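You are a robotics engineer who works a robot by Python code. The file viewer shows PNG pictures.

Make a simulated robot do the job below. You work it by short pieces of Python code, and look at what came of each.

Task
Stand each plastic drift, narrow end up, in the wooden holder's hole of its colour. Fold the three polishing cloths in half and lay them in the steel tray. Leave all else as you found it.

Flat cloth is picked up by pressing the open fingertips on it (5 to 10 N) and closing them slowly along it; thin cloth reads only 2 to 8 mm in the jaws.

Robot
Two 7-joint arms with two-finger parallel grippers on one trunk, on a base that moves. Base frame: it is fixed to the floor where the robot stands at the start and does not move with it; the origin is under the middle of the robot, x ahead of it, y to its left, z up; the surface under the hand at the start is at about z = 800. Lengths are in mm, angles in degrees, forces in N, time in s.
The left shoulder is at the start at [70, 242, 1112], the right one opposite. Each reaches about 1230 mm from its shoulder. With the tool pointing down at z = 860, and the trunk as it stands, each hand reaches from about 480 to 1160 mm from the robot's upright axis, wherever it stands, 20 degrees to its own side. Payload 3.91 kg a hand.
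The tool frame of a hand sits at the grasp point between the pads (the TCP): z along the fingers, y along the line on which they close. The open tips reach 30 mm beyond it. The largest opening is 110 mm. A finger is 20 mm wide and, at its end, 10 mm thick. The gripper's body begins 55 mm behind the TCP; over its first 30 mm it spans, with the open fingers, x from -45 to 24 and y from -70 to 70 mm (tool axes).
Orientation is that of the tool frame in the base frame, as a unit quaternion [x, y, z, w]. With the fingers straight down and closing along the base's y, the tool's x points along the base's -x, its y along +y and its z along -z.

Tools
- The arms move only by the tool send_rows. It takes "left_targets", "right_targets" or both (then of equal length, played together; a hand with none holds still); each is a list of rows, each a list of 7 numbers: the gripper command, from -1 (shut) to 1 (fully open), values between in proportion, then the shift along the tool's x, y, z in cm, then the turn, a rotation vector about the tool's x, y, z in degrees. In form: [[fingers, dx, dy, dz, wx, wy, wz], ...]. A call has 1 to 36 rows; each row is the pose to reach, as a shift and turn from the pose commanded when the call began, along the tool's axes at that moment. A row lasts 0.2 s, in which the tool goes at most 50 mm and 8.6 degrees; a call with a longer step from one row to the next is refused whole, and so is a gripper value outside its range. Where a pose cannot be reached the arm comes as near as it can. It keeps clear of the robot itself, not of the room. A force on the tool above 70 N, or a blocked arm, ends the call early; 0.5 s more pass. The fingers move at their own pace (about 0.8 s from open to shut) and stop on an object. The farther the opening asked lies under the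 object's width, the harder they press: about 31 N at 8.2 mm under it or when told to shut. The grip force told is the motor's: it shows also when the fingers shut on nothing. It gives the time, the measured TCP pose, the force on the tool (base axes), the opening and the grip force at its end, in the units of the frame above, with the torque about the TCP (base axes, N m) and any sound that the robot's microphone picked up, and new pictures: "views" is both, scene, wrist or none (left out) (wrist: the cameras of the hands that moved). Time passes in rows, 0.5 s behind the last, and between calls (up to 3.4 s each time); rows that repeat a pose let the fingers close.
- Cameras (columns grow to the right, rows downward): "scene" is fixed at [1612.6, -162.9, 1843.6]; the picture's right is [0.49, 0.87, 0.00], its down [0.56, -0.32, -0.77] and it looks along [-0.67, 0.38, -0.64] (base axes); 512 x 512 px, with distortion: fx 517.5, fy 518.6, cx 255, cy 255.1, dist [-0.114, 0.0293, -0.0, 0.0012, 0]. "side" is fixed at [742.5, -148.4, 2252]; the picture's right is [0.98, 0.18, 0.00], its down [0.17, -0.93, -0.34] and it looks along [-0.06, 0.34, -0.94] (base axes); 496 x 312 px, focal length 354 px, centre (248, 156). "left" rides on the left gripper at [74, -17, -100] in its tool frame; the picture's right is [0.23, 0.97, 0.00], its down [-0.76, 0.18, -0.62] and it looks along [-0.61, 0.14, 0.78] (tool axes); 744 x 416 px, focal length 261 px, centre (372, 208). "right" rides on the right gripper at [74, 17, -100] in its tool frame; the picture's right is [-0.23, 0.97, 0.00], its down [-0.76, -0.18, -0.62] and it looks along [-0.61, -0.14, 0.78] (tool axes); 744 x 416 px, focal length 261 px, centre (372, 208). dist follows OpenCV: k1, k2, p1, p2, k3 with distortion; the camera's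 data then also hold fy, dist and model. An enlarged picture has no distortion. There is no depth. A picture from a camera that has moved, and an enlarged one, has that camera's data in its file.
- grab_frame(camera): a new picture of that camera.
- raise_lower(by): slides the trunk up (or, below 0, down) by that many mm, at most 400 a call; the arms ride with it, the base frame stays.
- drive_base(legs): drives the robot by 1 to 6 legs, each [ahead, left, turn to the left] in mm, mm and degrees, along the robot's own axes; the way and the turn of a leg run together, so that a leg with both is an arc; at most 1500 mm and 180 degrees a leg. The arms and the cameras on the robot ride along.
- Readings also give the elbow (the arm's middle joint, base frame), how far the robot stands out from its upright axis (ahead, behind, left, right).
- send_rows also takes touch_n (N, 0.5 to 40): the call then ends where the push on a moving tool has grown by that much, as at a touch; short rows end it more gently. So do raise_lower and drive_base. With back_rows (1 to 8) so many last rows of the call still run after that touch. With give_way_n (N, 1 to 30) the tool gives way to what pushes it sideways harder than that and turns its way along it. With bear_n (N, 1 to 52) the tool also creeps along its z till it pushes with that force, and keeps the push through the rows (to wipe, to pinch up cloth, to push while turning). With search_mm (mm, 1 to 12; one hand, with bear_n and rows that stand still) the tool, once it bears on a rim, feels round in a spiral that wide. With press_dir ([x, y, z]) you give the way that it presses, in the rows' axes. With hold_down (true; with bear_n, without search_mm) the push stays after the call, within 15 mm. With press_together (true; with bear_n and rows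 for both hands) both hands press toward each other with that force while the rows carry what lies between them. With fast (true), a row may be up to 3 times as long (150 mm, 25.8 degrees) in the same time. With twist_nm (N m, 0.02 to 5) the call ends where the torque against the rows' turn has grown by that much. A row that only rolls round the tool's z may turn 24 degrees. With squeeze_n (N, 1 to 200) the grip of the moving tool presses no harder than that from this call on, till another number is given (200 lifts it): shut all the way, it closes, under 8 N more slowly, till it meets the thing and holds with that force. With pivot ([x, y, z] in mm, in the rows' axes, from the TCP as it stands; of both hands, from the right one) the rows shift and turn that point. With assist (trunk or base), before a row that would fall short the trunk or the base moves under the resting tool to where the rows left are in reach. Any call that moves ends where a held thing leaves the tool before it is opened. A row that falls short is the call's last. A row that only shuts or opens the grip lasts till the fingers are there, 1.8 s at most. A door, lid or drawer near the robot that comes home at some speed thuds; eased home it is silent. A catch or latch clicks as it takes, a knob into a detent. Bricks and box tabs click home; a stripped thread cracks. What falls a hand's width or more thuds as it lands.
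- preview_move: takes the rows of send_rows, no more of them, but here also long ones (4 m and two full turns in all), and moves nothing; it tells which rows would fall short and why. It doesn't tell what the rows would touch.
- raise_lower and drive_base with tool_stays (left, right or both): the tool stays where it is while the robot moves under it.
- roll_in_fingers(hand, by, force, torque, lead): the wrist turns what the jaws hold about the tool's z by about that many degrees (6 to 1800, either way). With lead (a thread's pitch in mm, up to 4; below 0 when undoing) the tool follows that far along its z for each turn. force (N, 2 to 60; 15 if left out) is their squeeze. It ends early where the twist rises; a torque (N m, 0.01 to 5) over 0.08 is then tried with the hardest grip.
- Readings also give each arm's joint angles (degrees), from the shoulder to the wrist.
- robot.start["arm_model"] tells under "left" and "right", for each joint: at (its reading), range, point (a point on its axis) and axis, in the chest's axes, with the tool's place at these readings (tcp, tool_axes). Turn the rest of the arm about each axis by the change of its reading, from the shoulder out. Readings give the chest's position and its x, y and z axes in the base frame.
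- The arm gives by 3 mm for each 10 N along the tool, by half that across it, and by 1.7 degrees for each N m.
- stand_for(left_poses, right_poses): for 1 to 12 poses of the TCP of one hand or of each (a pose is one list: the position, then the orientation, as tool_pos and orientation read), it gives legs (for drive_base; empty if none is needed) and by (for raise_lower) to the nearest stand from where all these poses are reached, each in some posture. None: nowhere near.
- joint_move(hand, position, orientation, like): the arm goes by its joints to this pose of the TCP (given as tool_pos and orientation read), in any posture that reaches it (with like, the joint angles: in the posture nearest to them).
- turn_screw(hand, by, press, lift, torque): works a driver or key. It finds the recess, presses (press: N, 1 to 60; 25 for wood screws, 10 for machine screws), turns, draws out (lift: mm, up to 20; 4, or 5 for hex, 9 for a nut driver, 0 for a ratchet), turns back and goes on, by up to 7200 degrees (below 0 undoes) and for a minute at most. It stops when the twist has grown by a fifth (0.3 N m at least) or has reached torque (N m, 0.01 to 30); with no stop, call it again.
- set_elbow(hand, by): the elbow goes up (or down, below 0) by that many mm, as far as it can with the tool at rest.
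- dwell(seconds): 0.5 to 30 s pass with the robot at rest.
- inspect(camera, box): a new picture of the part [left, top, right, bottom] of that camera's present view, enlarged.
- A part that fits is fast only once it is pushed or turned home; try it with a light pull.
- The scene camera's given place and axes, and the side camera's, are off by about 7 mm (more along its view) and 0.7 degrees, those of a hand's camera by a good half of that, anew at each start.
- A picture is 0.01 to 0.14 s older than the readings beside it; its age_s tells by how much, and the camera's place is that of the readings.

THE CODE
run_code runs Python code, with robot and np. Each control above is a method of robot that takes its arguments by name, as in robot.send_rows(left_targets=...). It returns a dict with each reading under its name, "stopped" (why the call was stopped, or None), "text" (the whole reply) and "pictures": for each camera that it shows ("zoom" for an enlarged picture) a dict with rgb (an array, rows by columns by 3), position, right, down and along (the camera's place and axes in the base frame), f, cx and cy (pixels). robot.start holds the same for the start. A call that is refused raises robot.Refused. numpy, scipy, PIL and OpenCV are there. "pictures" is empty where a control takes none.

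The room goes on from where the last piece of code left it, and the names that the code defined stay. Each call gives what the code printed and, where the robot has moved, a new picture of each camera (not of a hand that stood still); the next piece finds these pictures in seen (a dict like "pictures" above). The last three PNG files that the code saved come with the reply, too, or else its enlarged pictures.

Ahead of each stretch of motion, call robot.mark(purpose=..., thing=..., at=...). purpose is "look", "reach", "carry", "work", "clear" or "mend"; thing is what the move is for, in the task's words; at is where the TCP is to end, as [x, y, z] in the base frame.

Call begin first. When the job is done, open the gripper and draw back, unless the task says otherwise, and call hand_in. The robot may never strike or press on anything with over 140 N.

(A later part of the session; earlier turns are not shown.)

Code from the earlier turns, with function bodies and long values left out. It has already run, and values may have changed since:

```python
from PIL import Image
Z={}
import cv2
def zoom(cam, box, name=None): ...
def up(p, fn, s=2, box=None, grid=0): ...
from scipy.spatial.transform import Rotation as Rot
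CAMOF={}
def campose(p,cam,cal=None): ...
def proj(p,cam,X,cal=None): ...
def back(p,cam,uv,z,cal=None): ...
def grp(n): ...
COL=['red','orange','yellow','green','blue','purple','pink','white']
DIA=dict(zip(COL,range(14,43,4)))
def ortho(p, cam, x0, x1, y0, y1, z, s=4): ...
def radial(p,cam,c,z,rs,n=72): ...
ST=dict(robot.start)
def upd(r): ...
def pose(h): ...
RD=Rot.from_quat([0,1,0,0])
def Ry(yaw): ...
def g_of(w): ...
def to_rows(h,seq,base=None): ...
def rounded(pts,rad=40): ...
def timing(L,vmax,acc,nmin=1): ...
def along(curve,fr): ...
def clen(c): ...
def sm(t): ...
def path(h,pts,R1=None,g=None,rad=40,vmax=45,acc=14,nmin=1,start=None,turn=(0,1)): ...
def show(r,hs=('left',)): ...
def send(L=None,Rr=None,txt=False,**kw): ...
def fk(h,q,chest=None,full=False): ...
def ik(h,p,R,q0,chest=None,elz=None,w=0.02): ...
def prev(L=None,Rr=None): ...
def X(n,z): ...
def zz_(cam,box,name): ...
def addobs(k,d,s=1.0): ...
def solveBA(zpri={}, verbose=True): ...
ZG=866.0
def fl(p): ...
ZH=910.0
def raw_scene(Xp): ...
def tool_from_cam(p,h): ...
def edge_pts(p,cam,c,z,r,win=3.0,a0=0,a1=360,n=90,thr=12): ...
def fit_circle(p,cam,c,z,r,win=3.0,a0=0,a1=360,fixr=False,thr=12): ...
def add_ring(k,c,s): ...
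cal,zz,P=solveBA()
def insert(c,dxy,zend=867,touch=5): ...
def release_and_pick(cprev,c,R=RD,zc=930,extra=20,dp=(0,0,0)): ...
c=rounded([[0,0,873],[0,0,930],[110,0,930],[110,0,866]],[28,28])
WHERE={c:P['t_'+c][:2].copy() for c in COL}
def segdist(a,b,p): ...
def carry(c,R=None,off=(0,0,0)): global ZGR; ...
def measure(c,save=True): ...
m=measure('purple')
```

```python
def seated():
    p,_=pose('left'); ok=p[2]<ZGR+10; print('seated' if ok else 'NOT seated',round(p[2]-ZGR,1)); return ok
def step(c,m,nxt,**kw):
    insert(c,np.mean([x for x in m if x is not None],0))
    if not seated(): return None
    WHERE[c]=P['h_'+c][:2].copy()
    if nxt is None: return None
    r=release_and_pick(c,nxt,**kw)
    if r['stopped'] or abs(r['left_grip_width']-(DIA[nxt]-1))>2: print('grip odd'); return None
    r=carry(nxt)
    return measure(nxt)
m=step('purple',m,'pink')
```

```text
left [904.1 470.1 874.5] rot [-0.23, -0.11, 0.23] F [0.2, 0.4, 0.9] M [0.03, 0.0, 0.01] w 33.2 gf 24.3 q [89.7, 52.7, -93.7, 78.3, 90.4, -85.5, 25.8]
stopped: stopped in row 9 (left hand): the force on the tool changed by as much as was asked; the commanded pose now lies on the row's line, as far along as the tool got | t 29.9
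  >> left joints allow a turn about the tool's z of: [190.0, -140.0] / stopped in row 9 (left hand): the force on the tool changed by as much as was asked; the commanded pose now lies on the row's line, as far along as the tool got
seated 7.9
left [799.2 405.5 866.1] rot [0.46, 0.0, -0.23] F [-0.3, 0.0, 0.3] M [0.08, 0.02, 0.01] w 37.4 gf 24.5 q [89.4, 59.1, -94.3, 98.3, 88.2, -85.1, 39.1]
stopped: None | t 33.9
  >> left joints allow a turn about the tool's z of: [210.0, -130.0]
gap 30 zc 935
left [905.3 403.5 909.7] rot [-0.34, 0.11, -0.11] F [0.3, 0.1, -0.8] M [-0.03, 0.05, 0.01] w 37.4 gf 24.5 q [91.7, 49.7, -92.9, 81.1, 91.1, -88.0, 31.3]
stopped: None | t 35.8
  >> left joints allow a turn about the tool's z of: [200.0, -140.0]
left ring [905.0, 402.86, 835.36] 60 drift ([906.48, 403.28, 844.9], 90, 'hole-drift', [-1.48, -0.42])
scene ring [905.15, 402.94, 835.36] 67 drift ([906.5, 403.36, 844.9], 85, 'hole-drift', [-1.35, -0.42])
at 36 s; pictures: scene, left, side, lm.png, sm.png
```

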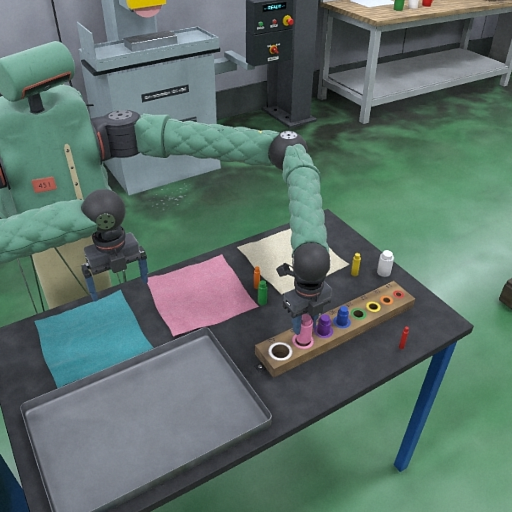

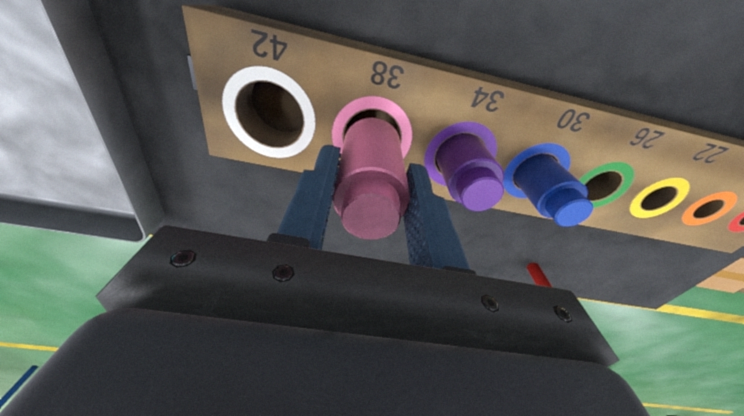

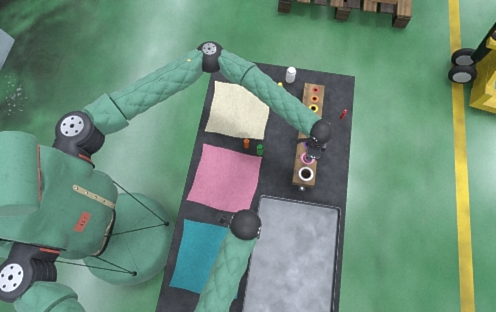

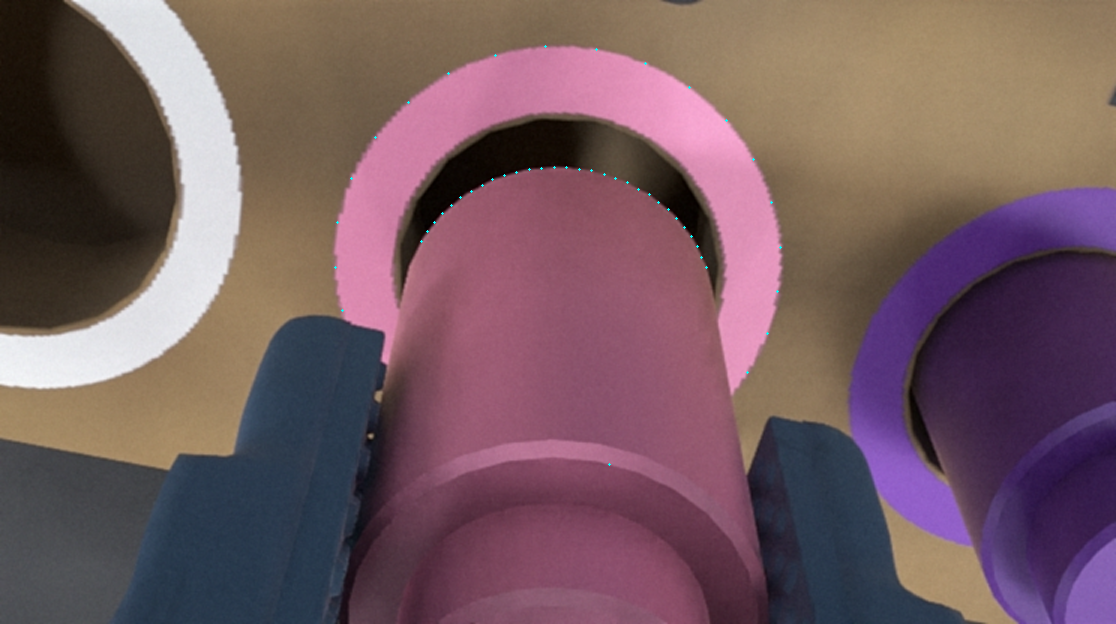

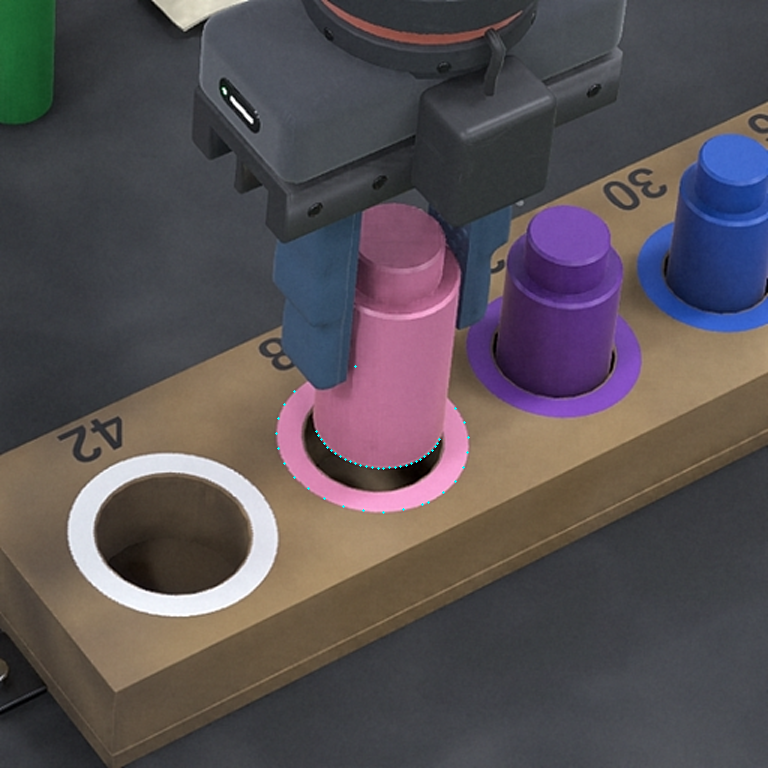

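```python
m=step('pink',m,'green')
```

```text
left [904.  403.7 874. ] rot [-0.23, 0.0, -0.11] F [0.5, -0.1, -0.1] M [0.02, -0.01, 0.0] w 37.4 gf 24.4 q [89.0, 49.7, -92.7, 81.2, 89.7, -85.9, 31.4]
stopped: stopped in row 9 (left hand): the force on the tool changed by as much as was asked; the commanded pose now lies on the row's line, as far along as the tool got | t 38.2
  >> left joints allow a turn about the tool's z of: [200.0, -140.0] / stopped in row 9 (left hand): the force on the tool changed by as much as was asked; the commanded pose now lies on the row's line, as far along as the tool got
seated 7.9
left [699.3 402.8 865.5] rot [0.11, -0.34, 0.34] F [0.1, 0.0, 0.0] M [-0.02, 0.03, 0.01] w 25.2 gf 24.0 q [88.5, 67.4, -93.9, 112.6, 86.7, -85.0, 45.8]
stopped: None | t 42.0
  >> left joints allow a turn about the tool's z of: [210.0, -120.0]
gap 15 zc 960
left [903.5 589.1 909. ] rot [-0.11, 0.23, -0.11] F [-0.1, -0.5, -0.5] M [0.05, -0.01, 0.02] w 25.2 gf 24.0 q [90.8, 56.5, -91.7, 70.8, 90.5, -88.7, 14.1]
stopped: None | t 45.1
  >> left joints allow a turn about the tool's z of: [180.0, -160.0]
left ring [902.36, 589.09, 835.36] 61 drift ([903.4, 589.14, 844.8], 90, 'hole-drift', [-1.04, -0.05])
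scene ring [902.34, 589.28, 835.36] 71 drift ([903.39, 589.54, 844.8], 76, 'hole-drift', [-1.05, -0.26])
at 45 s; pictures: scene, left, side, lm.png, sm.png
```

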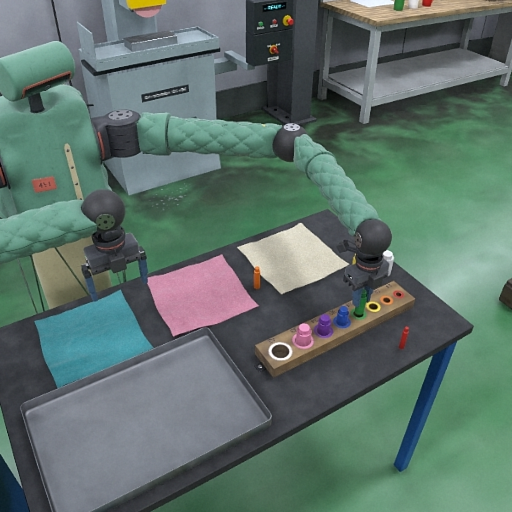

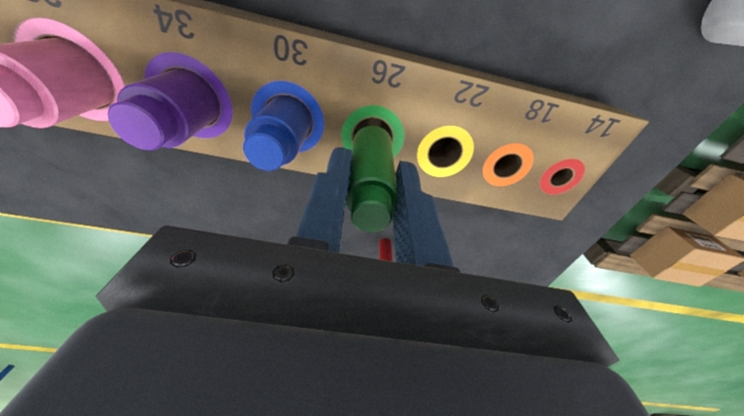

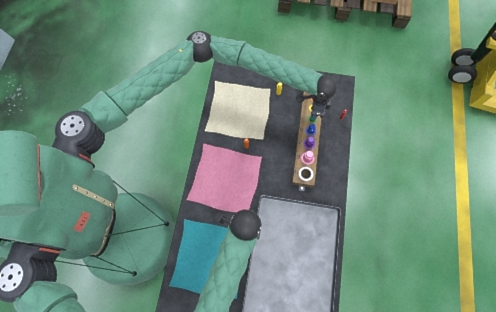

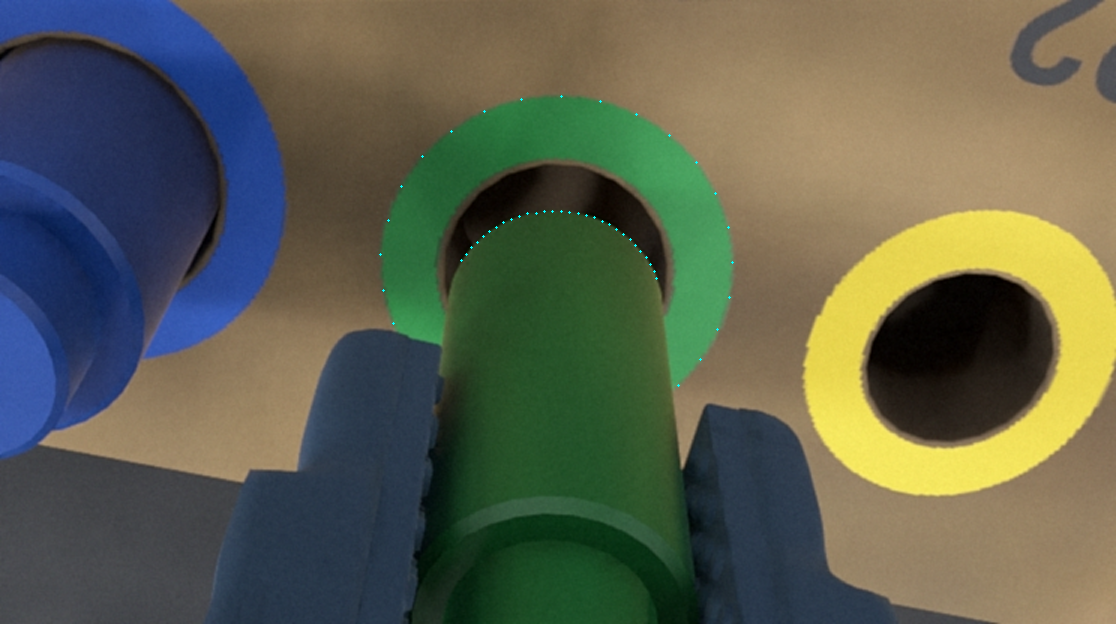

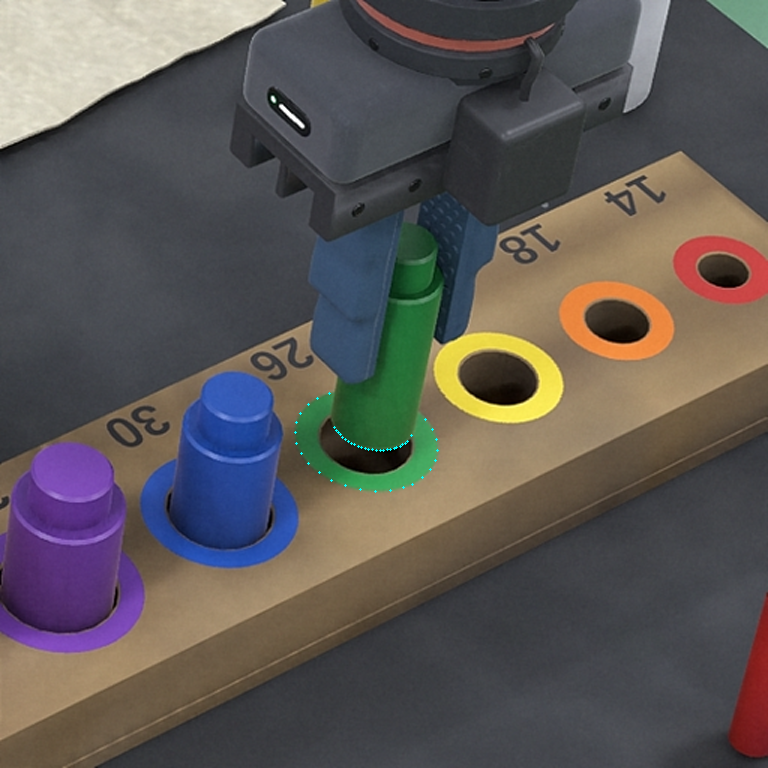

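```python
t=prev([(X('h_green',873),RD,0),(X('h_green',930),RD,0),(X('t_red',930),RD,0),(X('t_red',866),RD,0),(X('t_red',935),RD,0),(X('h_red',935),RD,0)]); print(t[:200])
if 'every row' in t: m=step('green',m,'red',extra=26)
```

```text
every row is in reach
left [902.  589.2 873.3] rot [0.0, 0.23, -0.11] F [0.1, 0.4, 1.2] M [0.05, -0.02, 0.02] w 25.2 gf 23.9 q [88.0, 56.5, -91.2, 70.7, 89.7, -86.5, 14.2]
stopped: stopped in row 9 (left hand): the force on the tool changed by as much as was asked; the commanded pose now lies on the row's line, as far along as the tool got | t 47.5
  >> left joints allow a turn about the tool's z of: [180.0, -160.0] / stopped in row 9 (left hand): the force on the tool changed by as much as was asked; the commanded pose now lies on the row's line, as far along as the tool got
seated 7.8
left [1036.7  635.2  865.7] rot [-0.34, 0.69, -0.11] F [0.3, 0.0, -0.1] M [-0.02, 0.04, 0.01] w 12.9 gf 20.5 q [87.1, 33.2, -88.6, 22.7, 89.4, -87.7, -10.5]
stopped: None | t 52.0
  >> left joints allow a turn about the tool's z of: [150.0, -190.0]
gap 98 zc 935
left [898.8 737.5 908.3] rot [0.11, -0.46, -0.11] F [-0.1, -0.1, 0.0] M [0.0, 0.0, 0.02] w 12.9 gf 19.8 q [89.9, 58.0, -90.3, 56.4, 89.9, -88.6, -1.7]
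stopped: None | t 55.1
  >> left joints allow a turn about the tool's z of: [170.0, -170.0]
left ring [900.31, 738.74, 835.36] 69 drift ([897.86, 737.58, 843.9], 67, 'hole-drift', [2.45, 1.16])
scene ring [900.47, 739.11, 835.36] 77 drift ([897.86, 738.06, 843.9], 90, 'hole-drift', [2.61, 1.05])
at 55 s; pictures: scene, left, side, lm.png, sm.png
```

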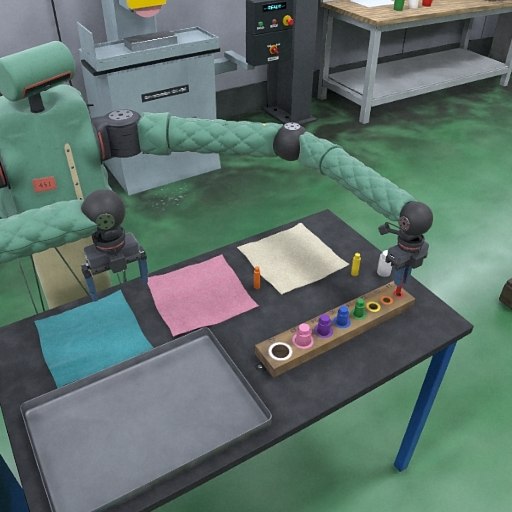

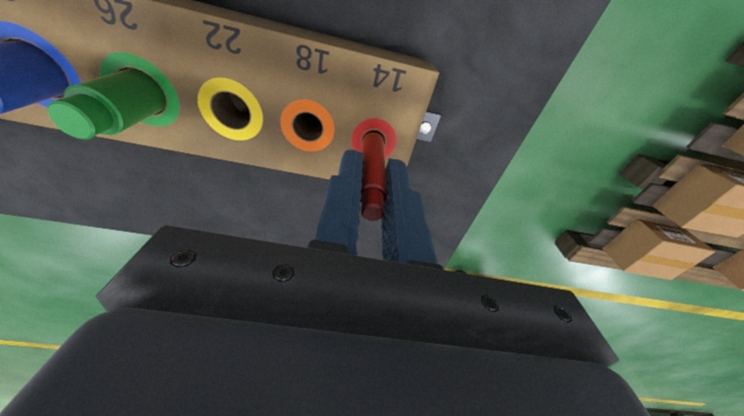

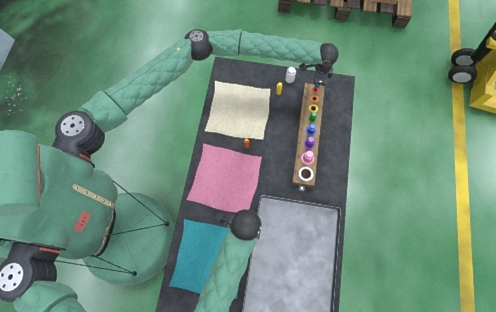

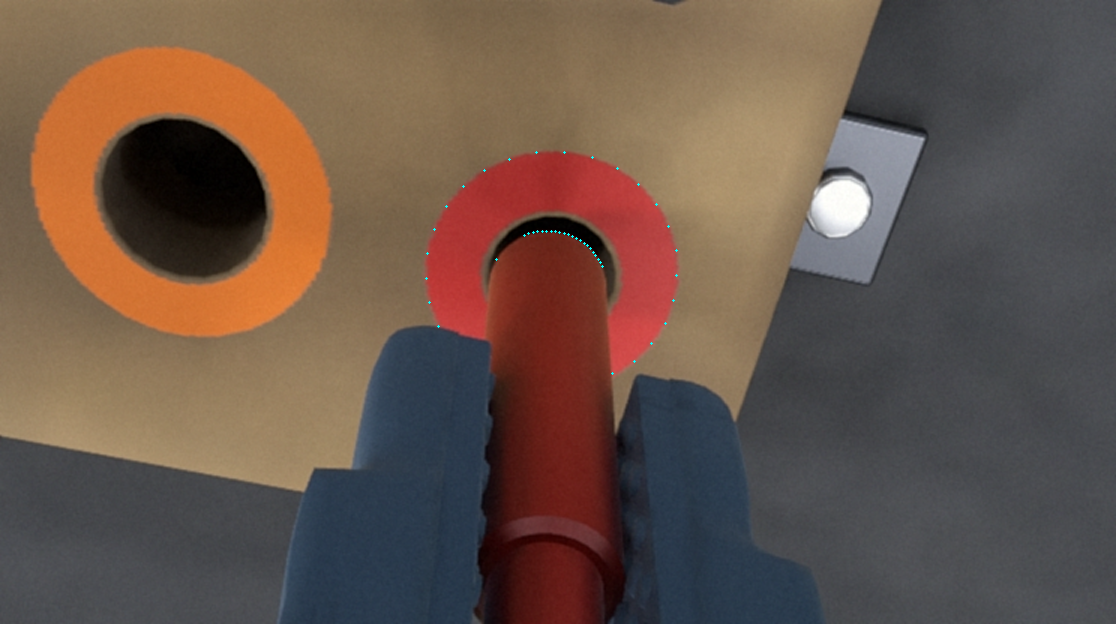

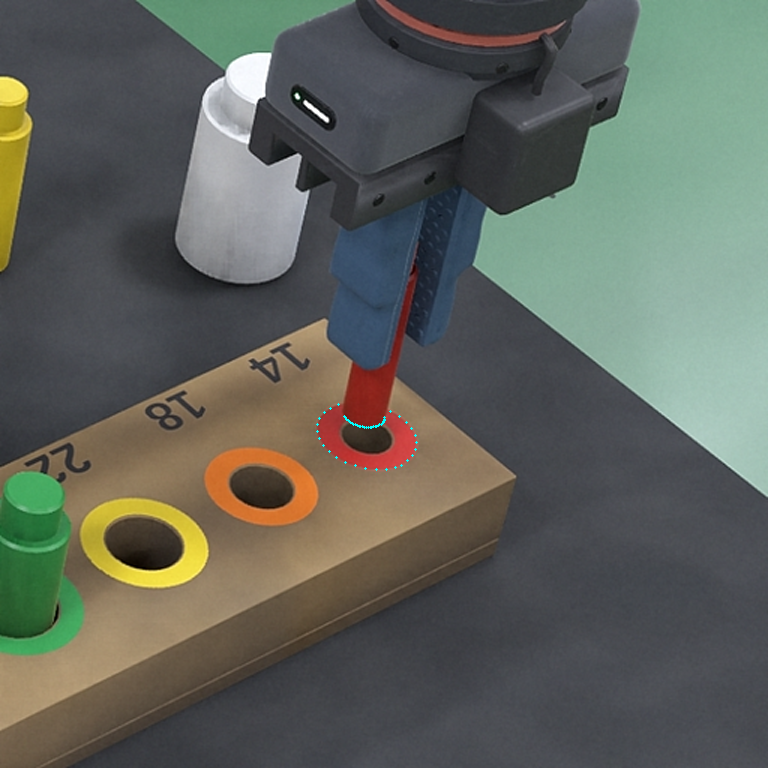

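```python
def insert(c,dxy,zend=869,touch=5,dry=0.0):
    p0,R0=pose('left'); xy=p0[:2]+np.array(dxy)+[64.5*np.sin(np.radians(dry)),-0.3]
    R1=Rot.from_euler('y',dry,degrees=True)*R0
    robot.mark(purpose='carry',thing=c+' plastic drift',at=fl([xy[0],xy[1],873]))
    zs=[p0[2]-2.5]+np.arange(p0[2]-6.5,zend,-5).tolist()+[zend]
    return send([(np.r_[xy,z],R1,-1) for z in zs],touch_n=touch)
def roty(): return np.degrees((pose('left')[1]*RD.inv()).as_rotvec())[1]
RYG=0.69
def step(c,m,nxt,**kw):
    global RYG
    d=RYG-roty(); insert(c,np.mean([x for x in m if x is not None],0),dry=d if abs(d)>.6 else 0)
    if not seated(): return None
    WHERE[c]=P['h_'+c][:2].copy()
    if nxt is None: return None
    r=release_and_pick(c,nxt,**kw); RYG=roty()
    if r['stopped'] or abs(r['left_grip_width']-(DIA[nxt]-1))>2: print('grip odd'); return None
    r=carry(nxt)
    return measure(nxt)
m=step('red',m,'yellow')
```

```text
left [902.5 738.5 873.4] rot [0.34, 0.34, -0.11] F [0.3, 0.2, 1.5] M [0.0, 0.01, 0.02] w 12.9 gf 20.7 q [87.2, 57.0, -89.7, 54.5, 89.5, -87.1, -2.5]
stopped: stopped in row 9 (left hand): the force on the tool changed by as much as was asked; the commanded pose now lies on the row's line, as far along as the tool got | t 57.7
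  >> left joints allow a turn about the tool's z of: [160.0, -170.0] / stopped in row 9 (left hand): the force on the tool changed by as much as was asked; the commanded pose now lies on the row's line, as far along as the tool got
seated 7.7
left [737.2 713.4 865.9] rot [-0.23, 0.46, 0.23] F [-0.2, -0.2, 0.5] M [-0.02, 0.07, 0.01] w 21.0 gf 23.9 q [85.5, 76.5, -89.8, 86.4, 89.2, -85.7, 10.2]
stopped: None | t 61.6
  >> left joints allow a turn about the tool's z of: [180.0, -160.0]
gap 30 zc 935
left [901.3 643.6 910.6] rot [0.11, -0.23, -0.23] F [0.0, 0.1, -0.3] M [-0.03, -0.01, 0.01] w 21.0 gf 24.1 q [89.0, 57.8, -88.6, 66.7, 88.9, -89.5, 8.7]
stopped: None | t 64.6
  >> left joints allow a turn about the tool's z of: [180.0, -160.0]
left ring [901.8, 643.16, 835.36] 63 drift ([901.85, 644.09, 846.0], 88, 'hole-drift', [-0.05, -0.93])
scene ring [901.87, 643.13, 835.36] 72 drift ([902.23, 643.73, 846.0], 86, 'hole-drift', [-0.37, -0.59])
at 65 s; pictures: scene, left, side, lm.png, sm.png
```

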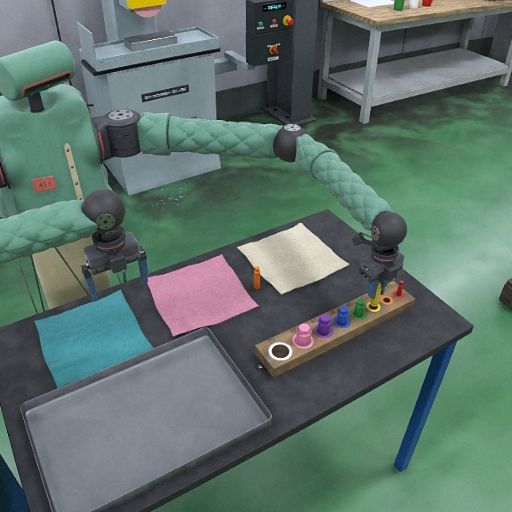

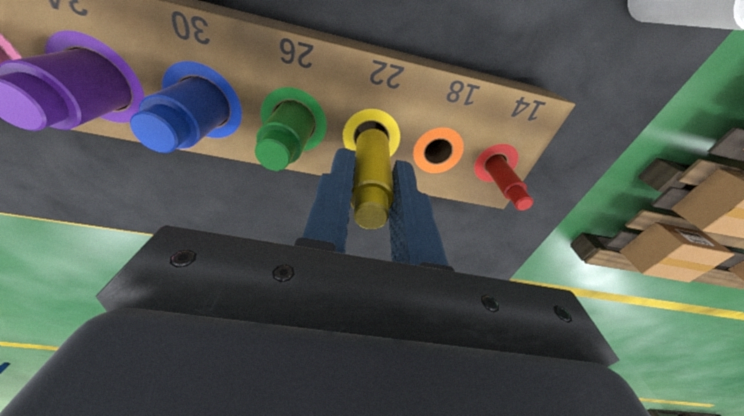

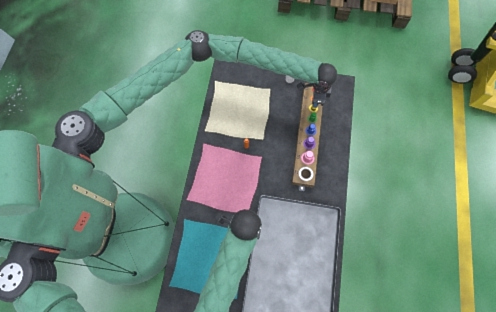

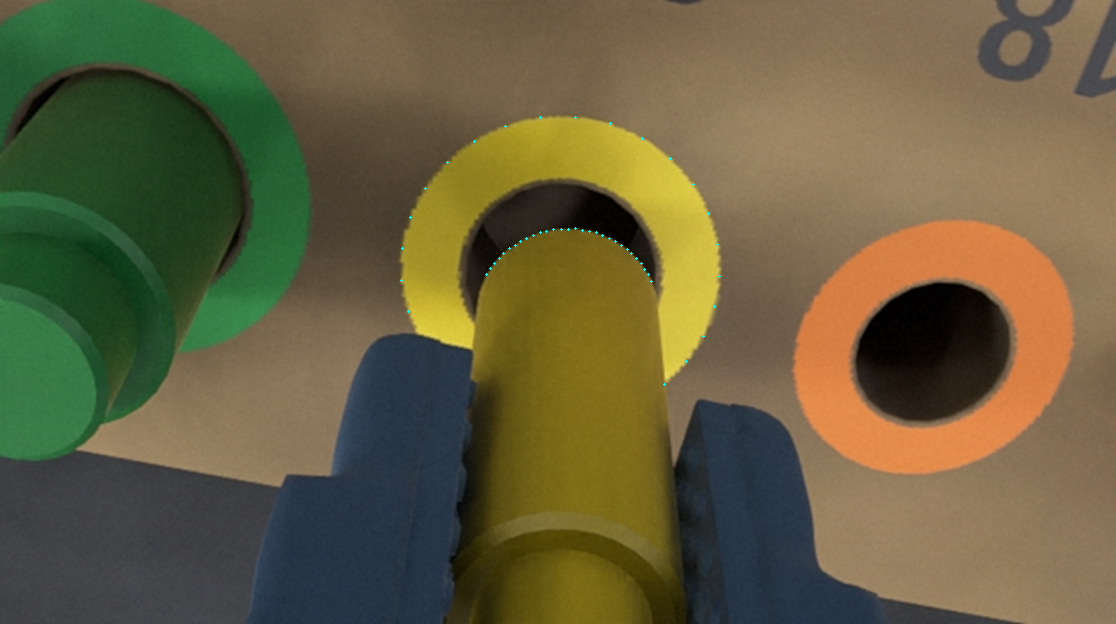

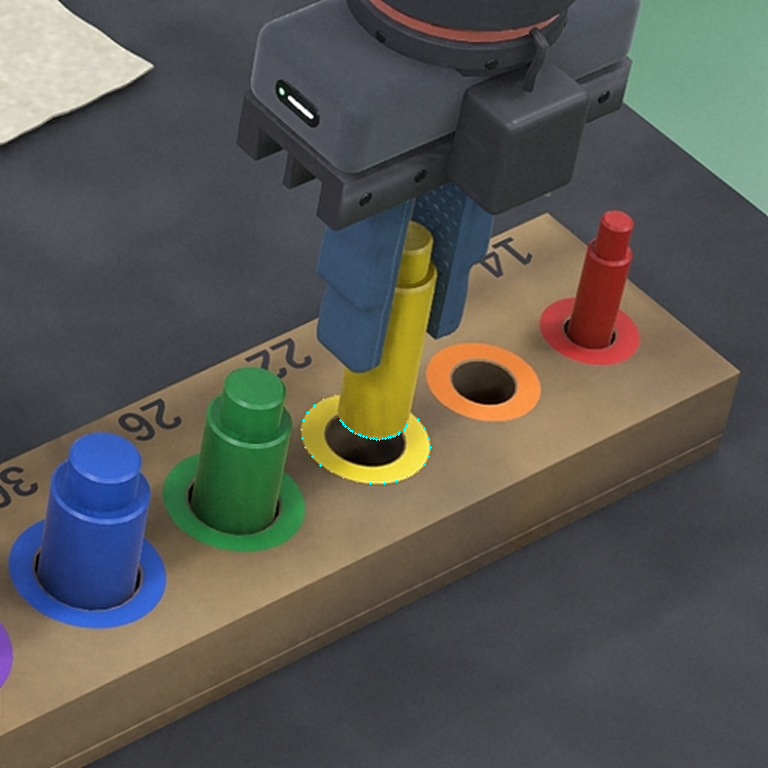

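```python
m=step('yellow',m,'orange')
```

```text
left [900.5 642.4 873.9] rot [0.34, 0.23, -0.23] F [1.0, 0.0, 0.8] M [-0.02, 0.0, 0.02] w 21.0 gf 24.2 q [86.2, 57.5, -88.2, 66.4, 88.2, -87.5, 8.7]
stopped: stopped in row 10 (left hand): the force on the tool changed by as much as was asked; the commanded pose now lies on the row's line, as far along as the tool got | t 67.2
  >> left joints allow a turn about the tool's z of: [180.0, -160.0] / stopped in row 10 (left hand): the force on the tool changed by as much as was asked; the commanded pose now lies on the row's line, as far along as the tool got
seated 8.0
left [637.3 423.6 865.9] rot [-0.11, 0.23, -0.11] F [-0.2, -0.1, 0.0] M [0.0, -0.01, 0.01] w 17.1 gf 21.4 q [83.9, 74.0, -89.1, 119.6, 85.8, -86.3, 45.7]
stopped: None | t 72.2
  >> left joints allow a turn about the tool's z of: [210.0, -120.0]
gap 16 zc 960
left [900.6 693.2 911.8] rot [0.0, -0.34, -0.11] F [0.1, 0.0, -0.4] M [-0.01, 0.02, 0.02] w 17.1 gf 21.8 q [87.9, 58.2, -86.5, 61.6, 87.9, -90.0, 3.3]
stopped: None | t 75.7
  >> left joints allow a turn about the tool's z of: [170.0, -170.0]
left ring [900.99, 692.69, 835.36] 67 drift ([901.56, 693.26, 847.2], 89, 'hole-drift', [-0.57, -0.57])
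scene ring [901.17, 693.04, 835.36] 76 drift ([902.21, 693.33, 847.2], 88, 'hole-drift', [-1.04, -0.29])
at 76 s; pictures: scene, left, side, lm.png, sm.png
```

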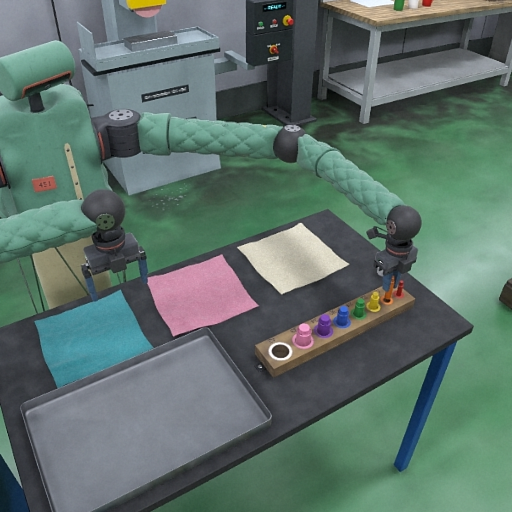

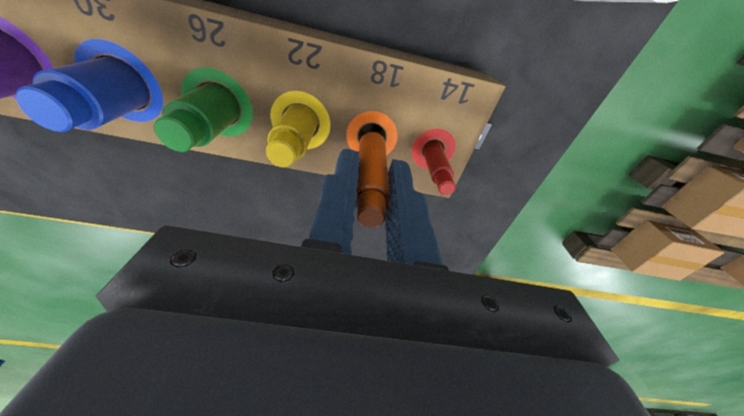

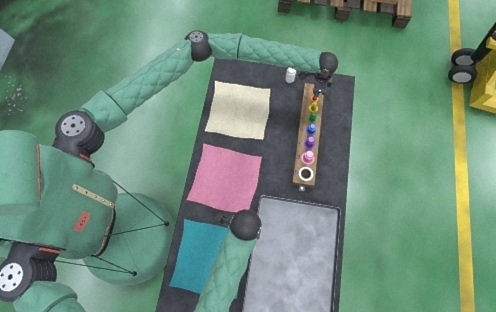

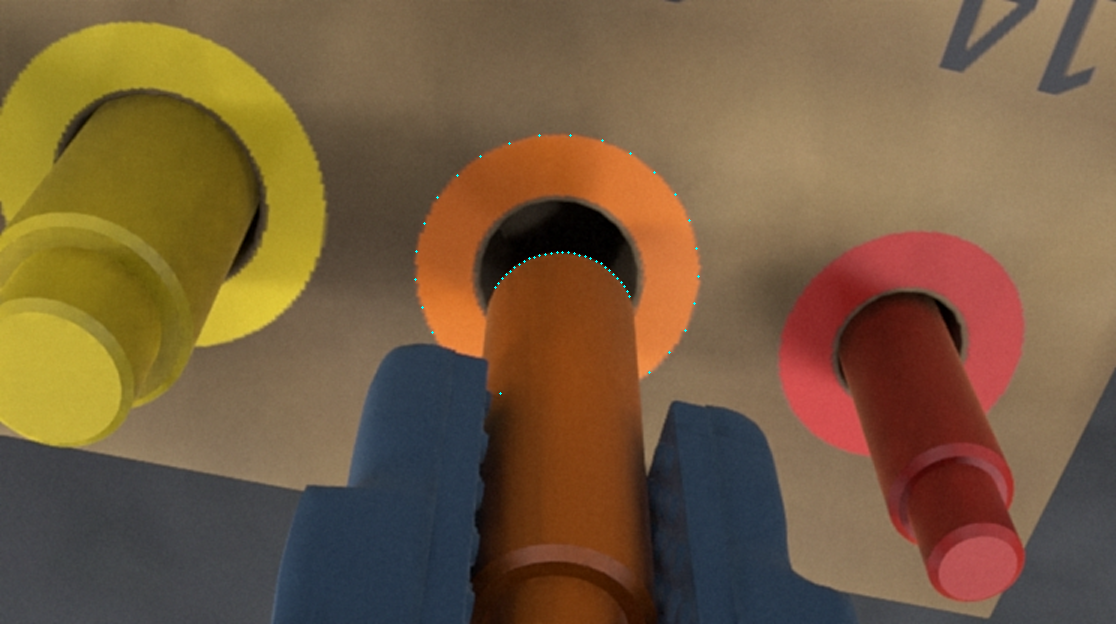

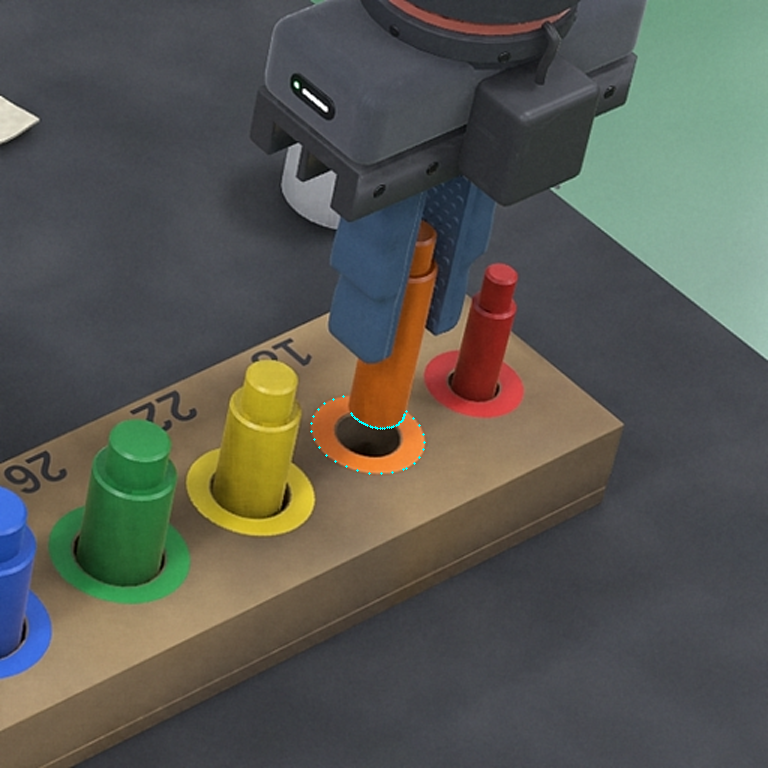

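```python
m=step('orange',m,'white')
```

```text
left [899.1 692.9 873.6] rot [0.11, -0.46, -0.11] F [1.4, 0.3, 1.4] M [0.01, -0.01, 0.01] w 17.1 gf 21.2 q [85.5, 58.2, -87.3, 61.6, 88.1, -86.9, 3.3]
stopped: stopped in row 10 (left hand): the force on the tool changed by as much as was asked; the commanded pose now lies on the row's line, as far along as the tool got | t 78.3
  >> left joints allow a turn about the tool's z of: [170.0, -170.0] / stopped in row 10 (left hand): the force on the tool changed by as much as was asked; the commanded pose now lies on the row's line, as far along as the tool got
seated 7.7
left [777.  797.1 865.9] rot [0.0, 0.11, 0.34] F [0.8, 0.7, 0.9] M [-0.01, -0.06, 0.03] w 41.3 gf 24.5 q [83.1, 72.2, -86.2, 71.1, 88.6, -86.2, -0.7]
stopped: None | t 82.1
  >> left joints allow a turn about the tool's z of: [170.0, -170.0]
gap -22 zc 960
left [905.7 332.5 910.7] rot [-0.11, -0.11, -0.23] F [-0.2, -0.3, -1.5] M [0.03, -0.01, 0.01] w 41.3 gf 24.8 q [88.6, 45.8, -87.8, 83.2, 88.4, -90.5, 37.2]
stopped: None | t 86.1
  >> left joints allow a turn about the tool's z of: [200.0, -130.0]
left ring [906.06, 332.94, 835.36] 62 drift ([906.44, 332.4, 846.1], 90, 'hole-drift', [-0.38, 0.55])
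scene ring [906.19, 332.92, 835.36] 66 drift ([906.76, 332.36, 846.1], 90, 'hole-drift', [-0.57, 0.56])
at 86 s; pictures: scene, left, side, lm.png, sm.png
```

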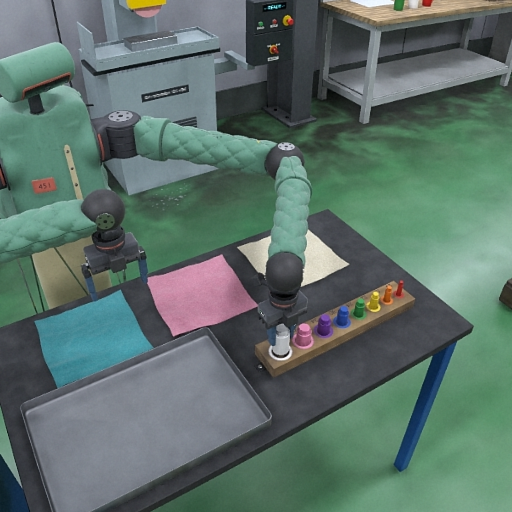

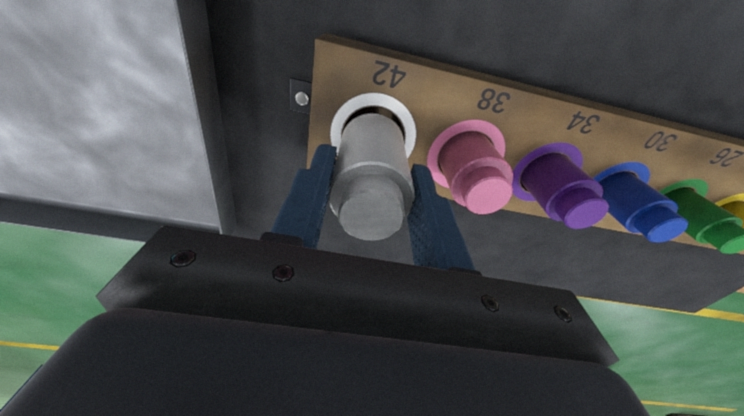

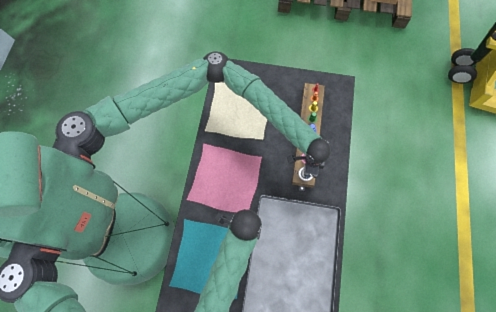

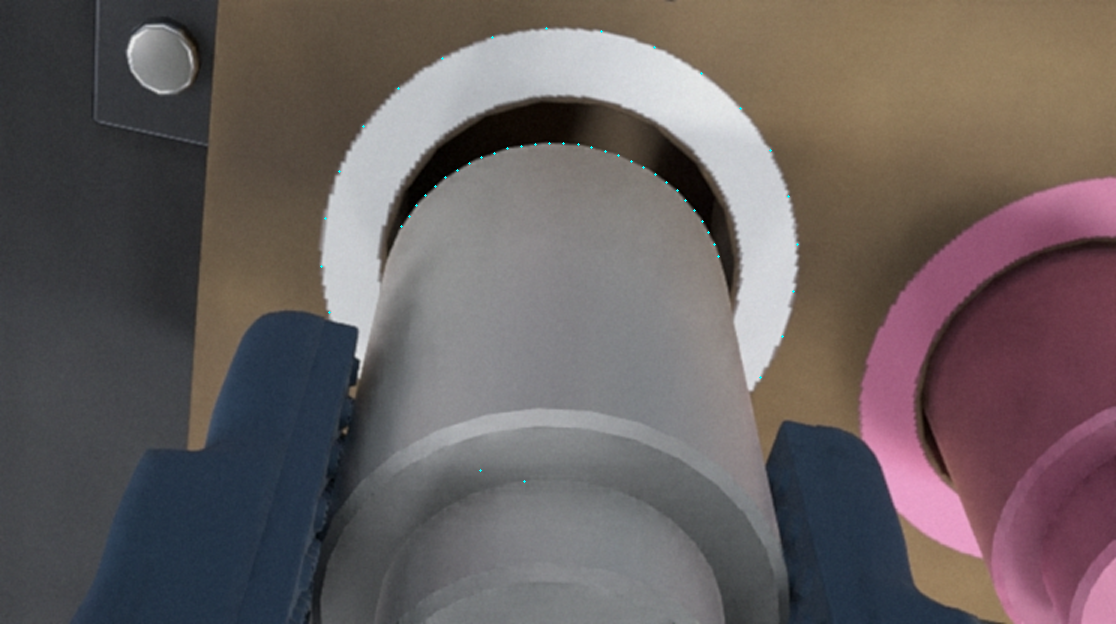

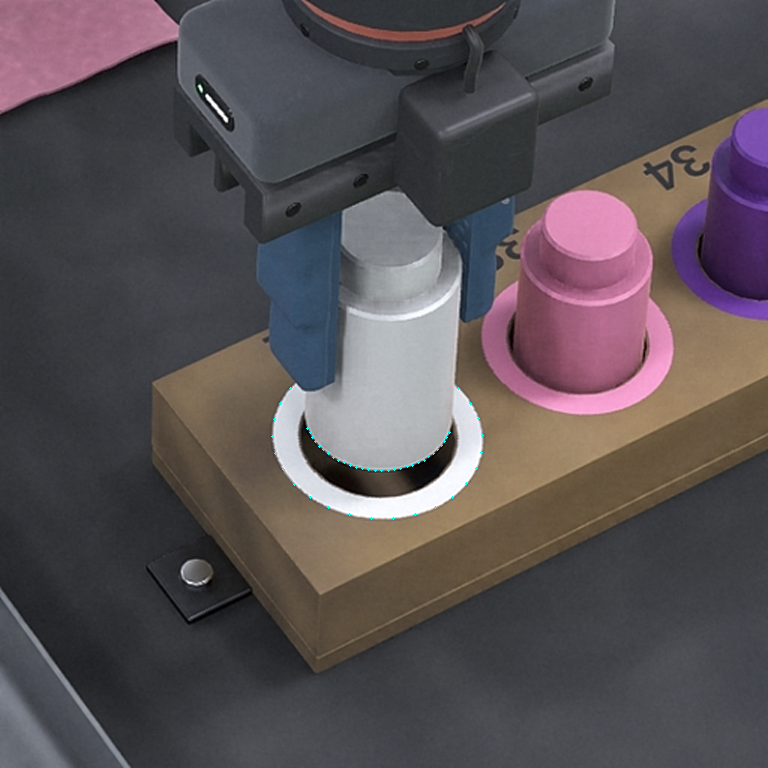

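```python
step('white',m,None)
for n in P:
    if n[1:3]=='C_': print(n,P[n])
print(ST['left_elbow'],ST['right_elbow'],ST['chest position'])
```

```text
left [904.8 333.4 873.8] rot [-0.11, -0.11, -0.11] F [0.4, -0.5, 0.3] M [0.03, -0.02, 0.0] w 41.3 gf 24.7 q [86.0, 45.8, -87.7, 83.1, 86.9, -88.5, 37.1]
stopped: stopped in row 10 (left hand): the force on the tool changed by as much as was asked; the commanded pose now lies on the row's line, as far along as the tool got | t 88.6
  >> left joints allow a turn about the tool's z of: [200.0, -130.0] / stopped in row 10 (left hand): the force on the tool changed by as much as was asked; the commanded pose now lies on the row's line, as far along as the tool got
seated 7.9
PC_FL [713.4 384.5 803.9]
PC_FR [698.  125.4 803.9]
PC_NL [449.3 403.2 803.9]
PC_NR [435.4 143.7 803.9]
TC_FL [707.   64.4 803.9]
TC_FR [ 710.8 -194.8  803.9]
TC_NL [445.2  63.6 803.9]
TC_NR [ 448.4 -195.6  803.9]
WC_FL [695.1 727.2 803.9]
WC_FR [704.2 468.  803.9]
WC_NL [432.4 721.7 803.9]
WC_NR [441.9 461.3 803.9]
[473.0, 604.0, 1085.0] [558.0, -466.0, 1191.0] [12.2, 2.1, 1110.7]
at 89 s; pictures: scene, left, side
```

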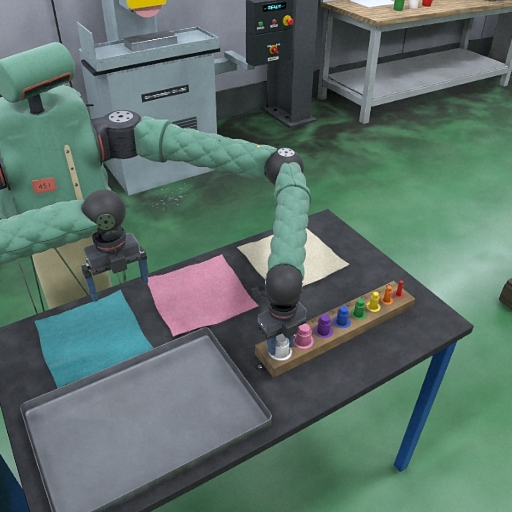

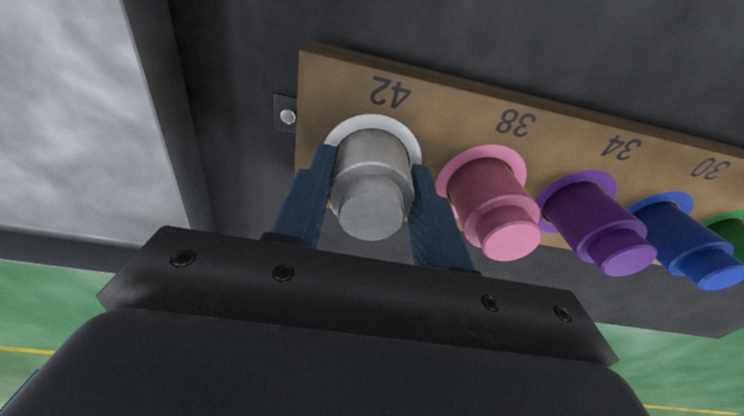

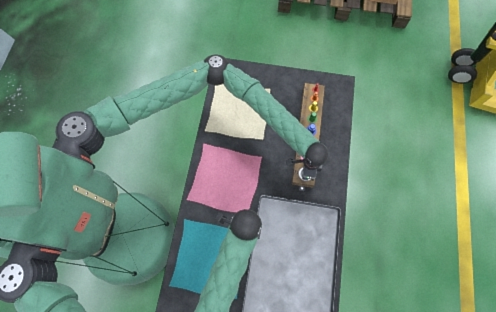

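```python
for z in (830,):
    print('scene',[back(Z['sH'],'scene',np.array(q)/2,z)[:2] for q in [(300,496),(600,367),(800,355),(950,570),(900,703),(400,958),(70,680),(160,980)]])
    print('side',[back(Z['dF'],'side',np.array(q)/2,z)[:2] for q in [(506,70),(423,600),(560,34),(880,86),(916,140),(884,600)]])
def cloth_mask(im,name):
    hsv=cv2.cvtColor(im,cv2.COLOR_RGB2HSV); H,S,V=[hsv[...,i].astype(int) for i in range(3)]
    m={'teal':(H>84)&(H<100)&(S>90)&(V>70),'pink':((H>155)|(H<3))&(S>45)&(V>110),'white':(V>165)&(S<70)&(H>15)&(H<50)}[name].astype('u1')
    m=cv2.morphologyEx(m,cv2.MORPH_OPEN,np.ones((3,3))); m=cv2.morphologyEx(m,cv2.MORPH_CLOSE,np.ones((5,5)))
    n,lab,st,_=cv2.connectedComponentsWithStats(m); return lab==1+st[1:,4].argmax()
def outline(k,name,box,z=803.5):
    im=ortho(Z[k],CAMOF[k],*box,z,1); m=cloth_mask(im,name); i,j=np.nonzero(m); return np.c_[box[1]-i,box[3]-j]
for k,name,box in [('sG','teal',(410,760,-240,100)),('sF','pink',(410,740,100,420)),('sE','white',(410,760,440,760))]:
    Q=outline(k,name,box); print(name,len(Q),Q.mean(0),[(x,int(Q[Q[:,0]==x,1].min()),int(Q[Q[:,0]==x,1].max()),float(Q[Q[:,0]==x,1].mean())) for x in (460,480,530,570,620,665,685)])
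    yc=round(Q[:,1].mean()); print('   x range on the middle line',Q[Q[:,1]==yc,0].min(),Q[Q[:,1]==yc,0].max())
def Rt_(t,yaw=0): return Rot.from_euler('z',yaw,degrees=True)*Rot.from_euler('x',t,degrees=True)*RD
print(Rt_(30).apply([0,0,1]))
def both(seq,half=98): 
    return [([x-half,y,z],Rt_(t),0) for x,y,z,t in seq],[([x+half,y,z],Rt_(t),0) for x,y,z,t in seq]
A,B=both([(578,-66,900,0),(578,-66,833,0),(578,-66,1000,0),(901,-80,1000,0),(901,-130,940,10),(901,-265,845,30),(901,-290,930,20)])
A=[([905,333,930],RD,0),([560,100,940],RD,0)]+A; B=[([700,-30,1000],RD,0),([676,-66,950],RD,0)]+B
print(prev(A,B))
```

```text
scene [array([ 736.1, -131. ]), array([731.6,  85.4]), array([793.4, 214.1]), array([1004.3,  214.1]), array([1070.5,  139.5]), array([1066.9, -169.3]), array([ 802.2, -290.2]), array([1013.6, -283.8])]
side [array([735.4, 177. ]), array([ 740.9, -218.3]), array([773.3, 213.8]), array([1031.1,  217.2]), array([1063.2,  179.1]), array([1069.9, -159.3])]
teal 66921 [581.7 -68.7] [(460, -196, 62, -67.0), (480, -195, 61, -67.0), (530, -197, 62, -67.5), (570, -201, 62, -69.5), (620, -201, 59, -71.0), (665, -197, 59, -69.0), (685, -196, 61, -67.5)]
   x range on the middle line 454 710
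pink 67449 [577.6 262.2] [(460, 143, 401, 272.0), (480, 142, 398, 270.0), (530, 135, 396, 265.5), (570, 128, 393, 260.5), (620, 127, 386, 256.5), (665, 129, 383, 256.0), (685, 127, 383, 255.0)]
   x range on the middle line 448 713
white 67053 [572.4 593. ] [(460, 463, 720, 591.5), (480, 464, 720, 592.0), (530, 462, 722, 592.0), (570, 473, 721, 597.0), (620, 461, 720, 590.5), (665, 467, 722, 594.5), (685, 467, 725, 596.0)]
   x range on the middle line 444 706
[ 0.   0.5 -0.9]
left hand would fall short: row 8, 9 (row 8: the arm would meet the other arm; short by 22.0 mm and 3.0 degrees; the last pose is in reach with the trunk moved by 150.0 mm; with assist the robot looks for a place from which the rows are in reach)
at 89 s; pictures: scene, side
```

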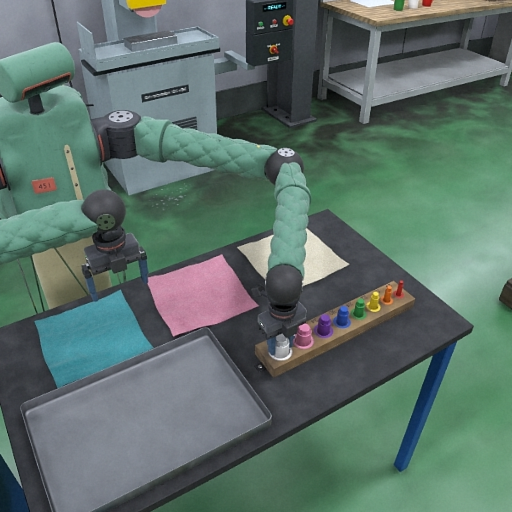

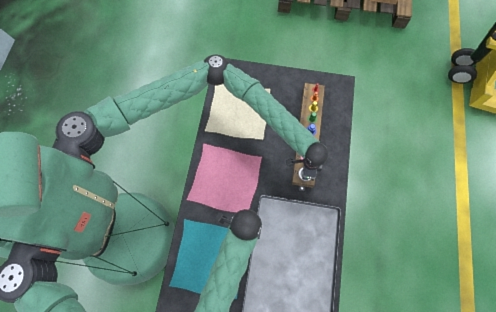

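```python
import re
def pair(far,x,y,z,t=0,half=98):
    n=([x-half,y,z],Rt_(t),0); f=([x+half,y,z],Rt_(t),0)
    return (f,n) if far=='left' else (n,f)
def pre(far,x,y):
    l,r=pair(far,x,y,950)
    return [([905,333,935],RD,0),([l[0][0],y+150,950],RD,0),l],[([709,11,1069],RD,0),([r[0][0],y-150,980],RD,0),r]
def sweep(far,x,z,ys,t=0,y0=0):
    A,B=pre(far,x,y0); n0=len(A)
    for y in ys:
        l,r=pair(far,x,y,z,t); A.append(l); B.append(r)
    tx=prev(A,B); out=[]
    for mm in re.finditer(r'(left|right) hand would fall short: row ([\d, ]+) \(row \d+: ([^;]*);',tx):
        rows=[int(s) for s in mm.group(2).split(',')]; i=rows[0]-n0-1
        out.append((mm.group(1),ys[i] if i>=0 else 'pre',mm.group(3)))
    return out or tx[:40]
for far in ('left','right'):
    for x,z in ((578,835),(901,850),(851,850)):
        print(far,'far x',x,'| +y:',sweep(far,x,z,list(range(0,700,40))),'| -y:',sweep(far,x,z,list(range(0,-700,-40))))
```

```text
left far x 578 | +y: [('right', 520, "the arm would meet the robot's body")] | -y: [('left', -520, "the arm would meet the robot's body")]
left far x 901 | +y: [('right', 480, 'joint 2 at its end (1 is at the shoulder)')] | -y: [('left', -240, 'joint 2 at its end (1 is at the shoulder)')]
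left far x 851 | +y: [('right', 480, 'joint 2 at its end (1 is at the shoulder)')] | -y: [('left', -320, 'joint 2 at its end (1 is at the shoulder)')]
right far x 578 | +y: [('right', 520, "the arm would meet the robot's body")] | -y: [('left', -520, "the arm would meet the robot's body")]
right far x 901 | +y: [('right', 240, 'joint 2 at its end (1 is at the shoulder)')] | -y: [('left', -360, 'the arm would meet the other arm'), ('right', -560, 'joint 7 at its end (1 is at the shoulder)')]
right far x 851 | +y: [('right', 320, 'joint 2 at its end (1 is at the shoulder)')] | -y: [('left', -440, 'the arm would meet the other arm'), ('right', -640, 'joint 7 at its end (1 is at the shoulder)')]
at 89 s; pictures: scene, side
```

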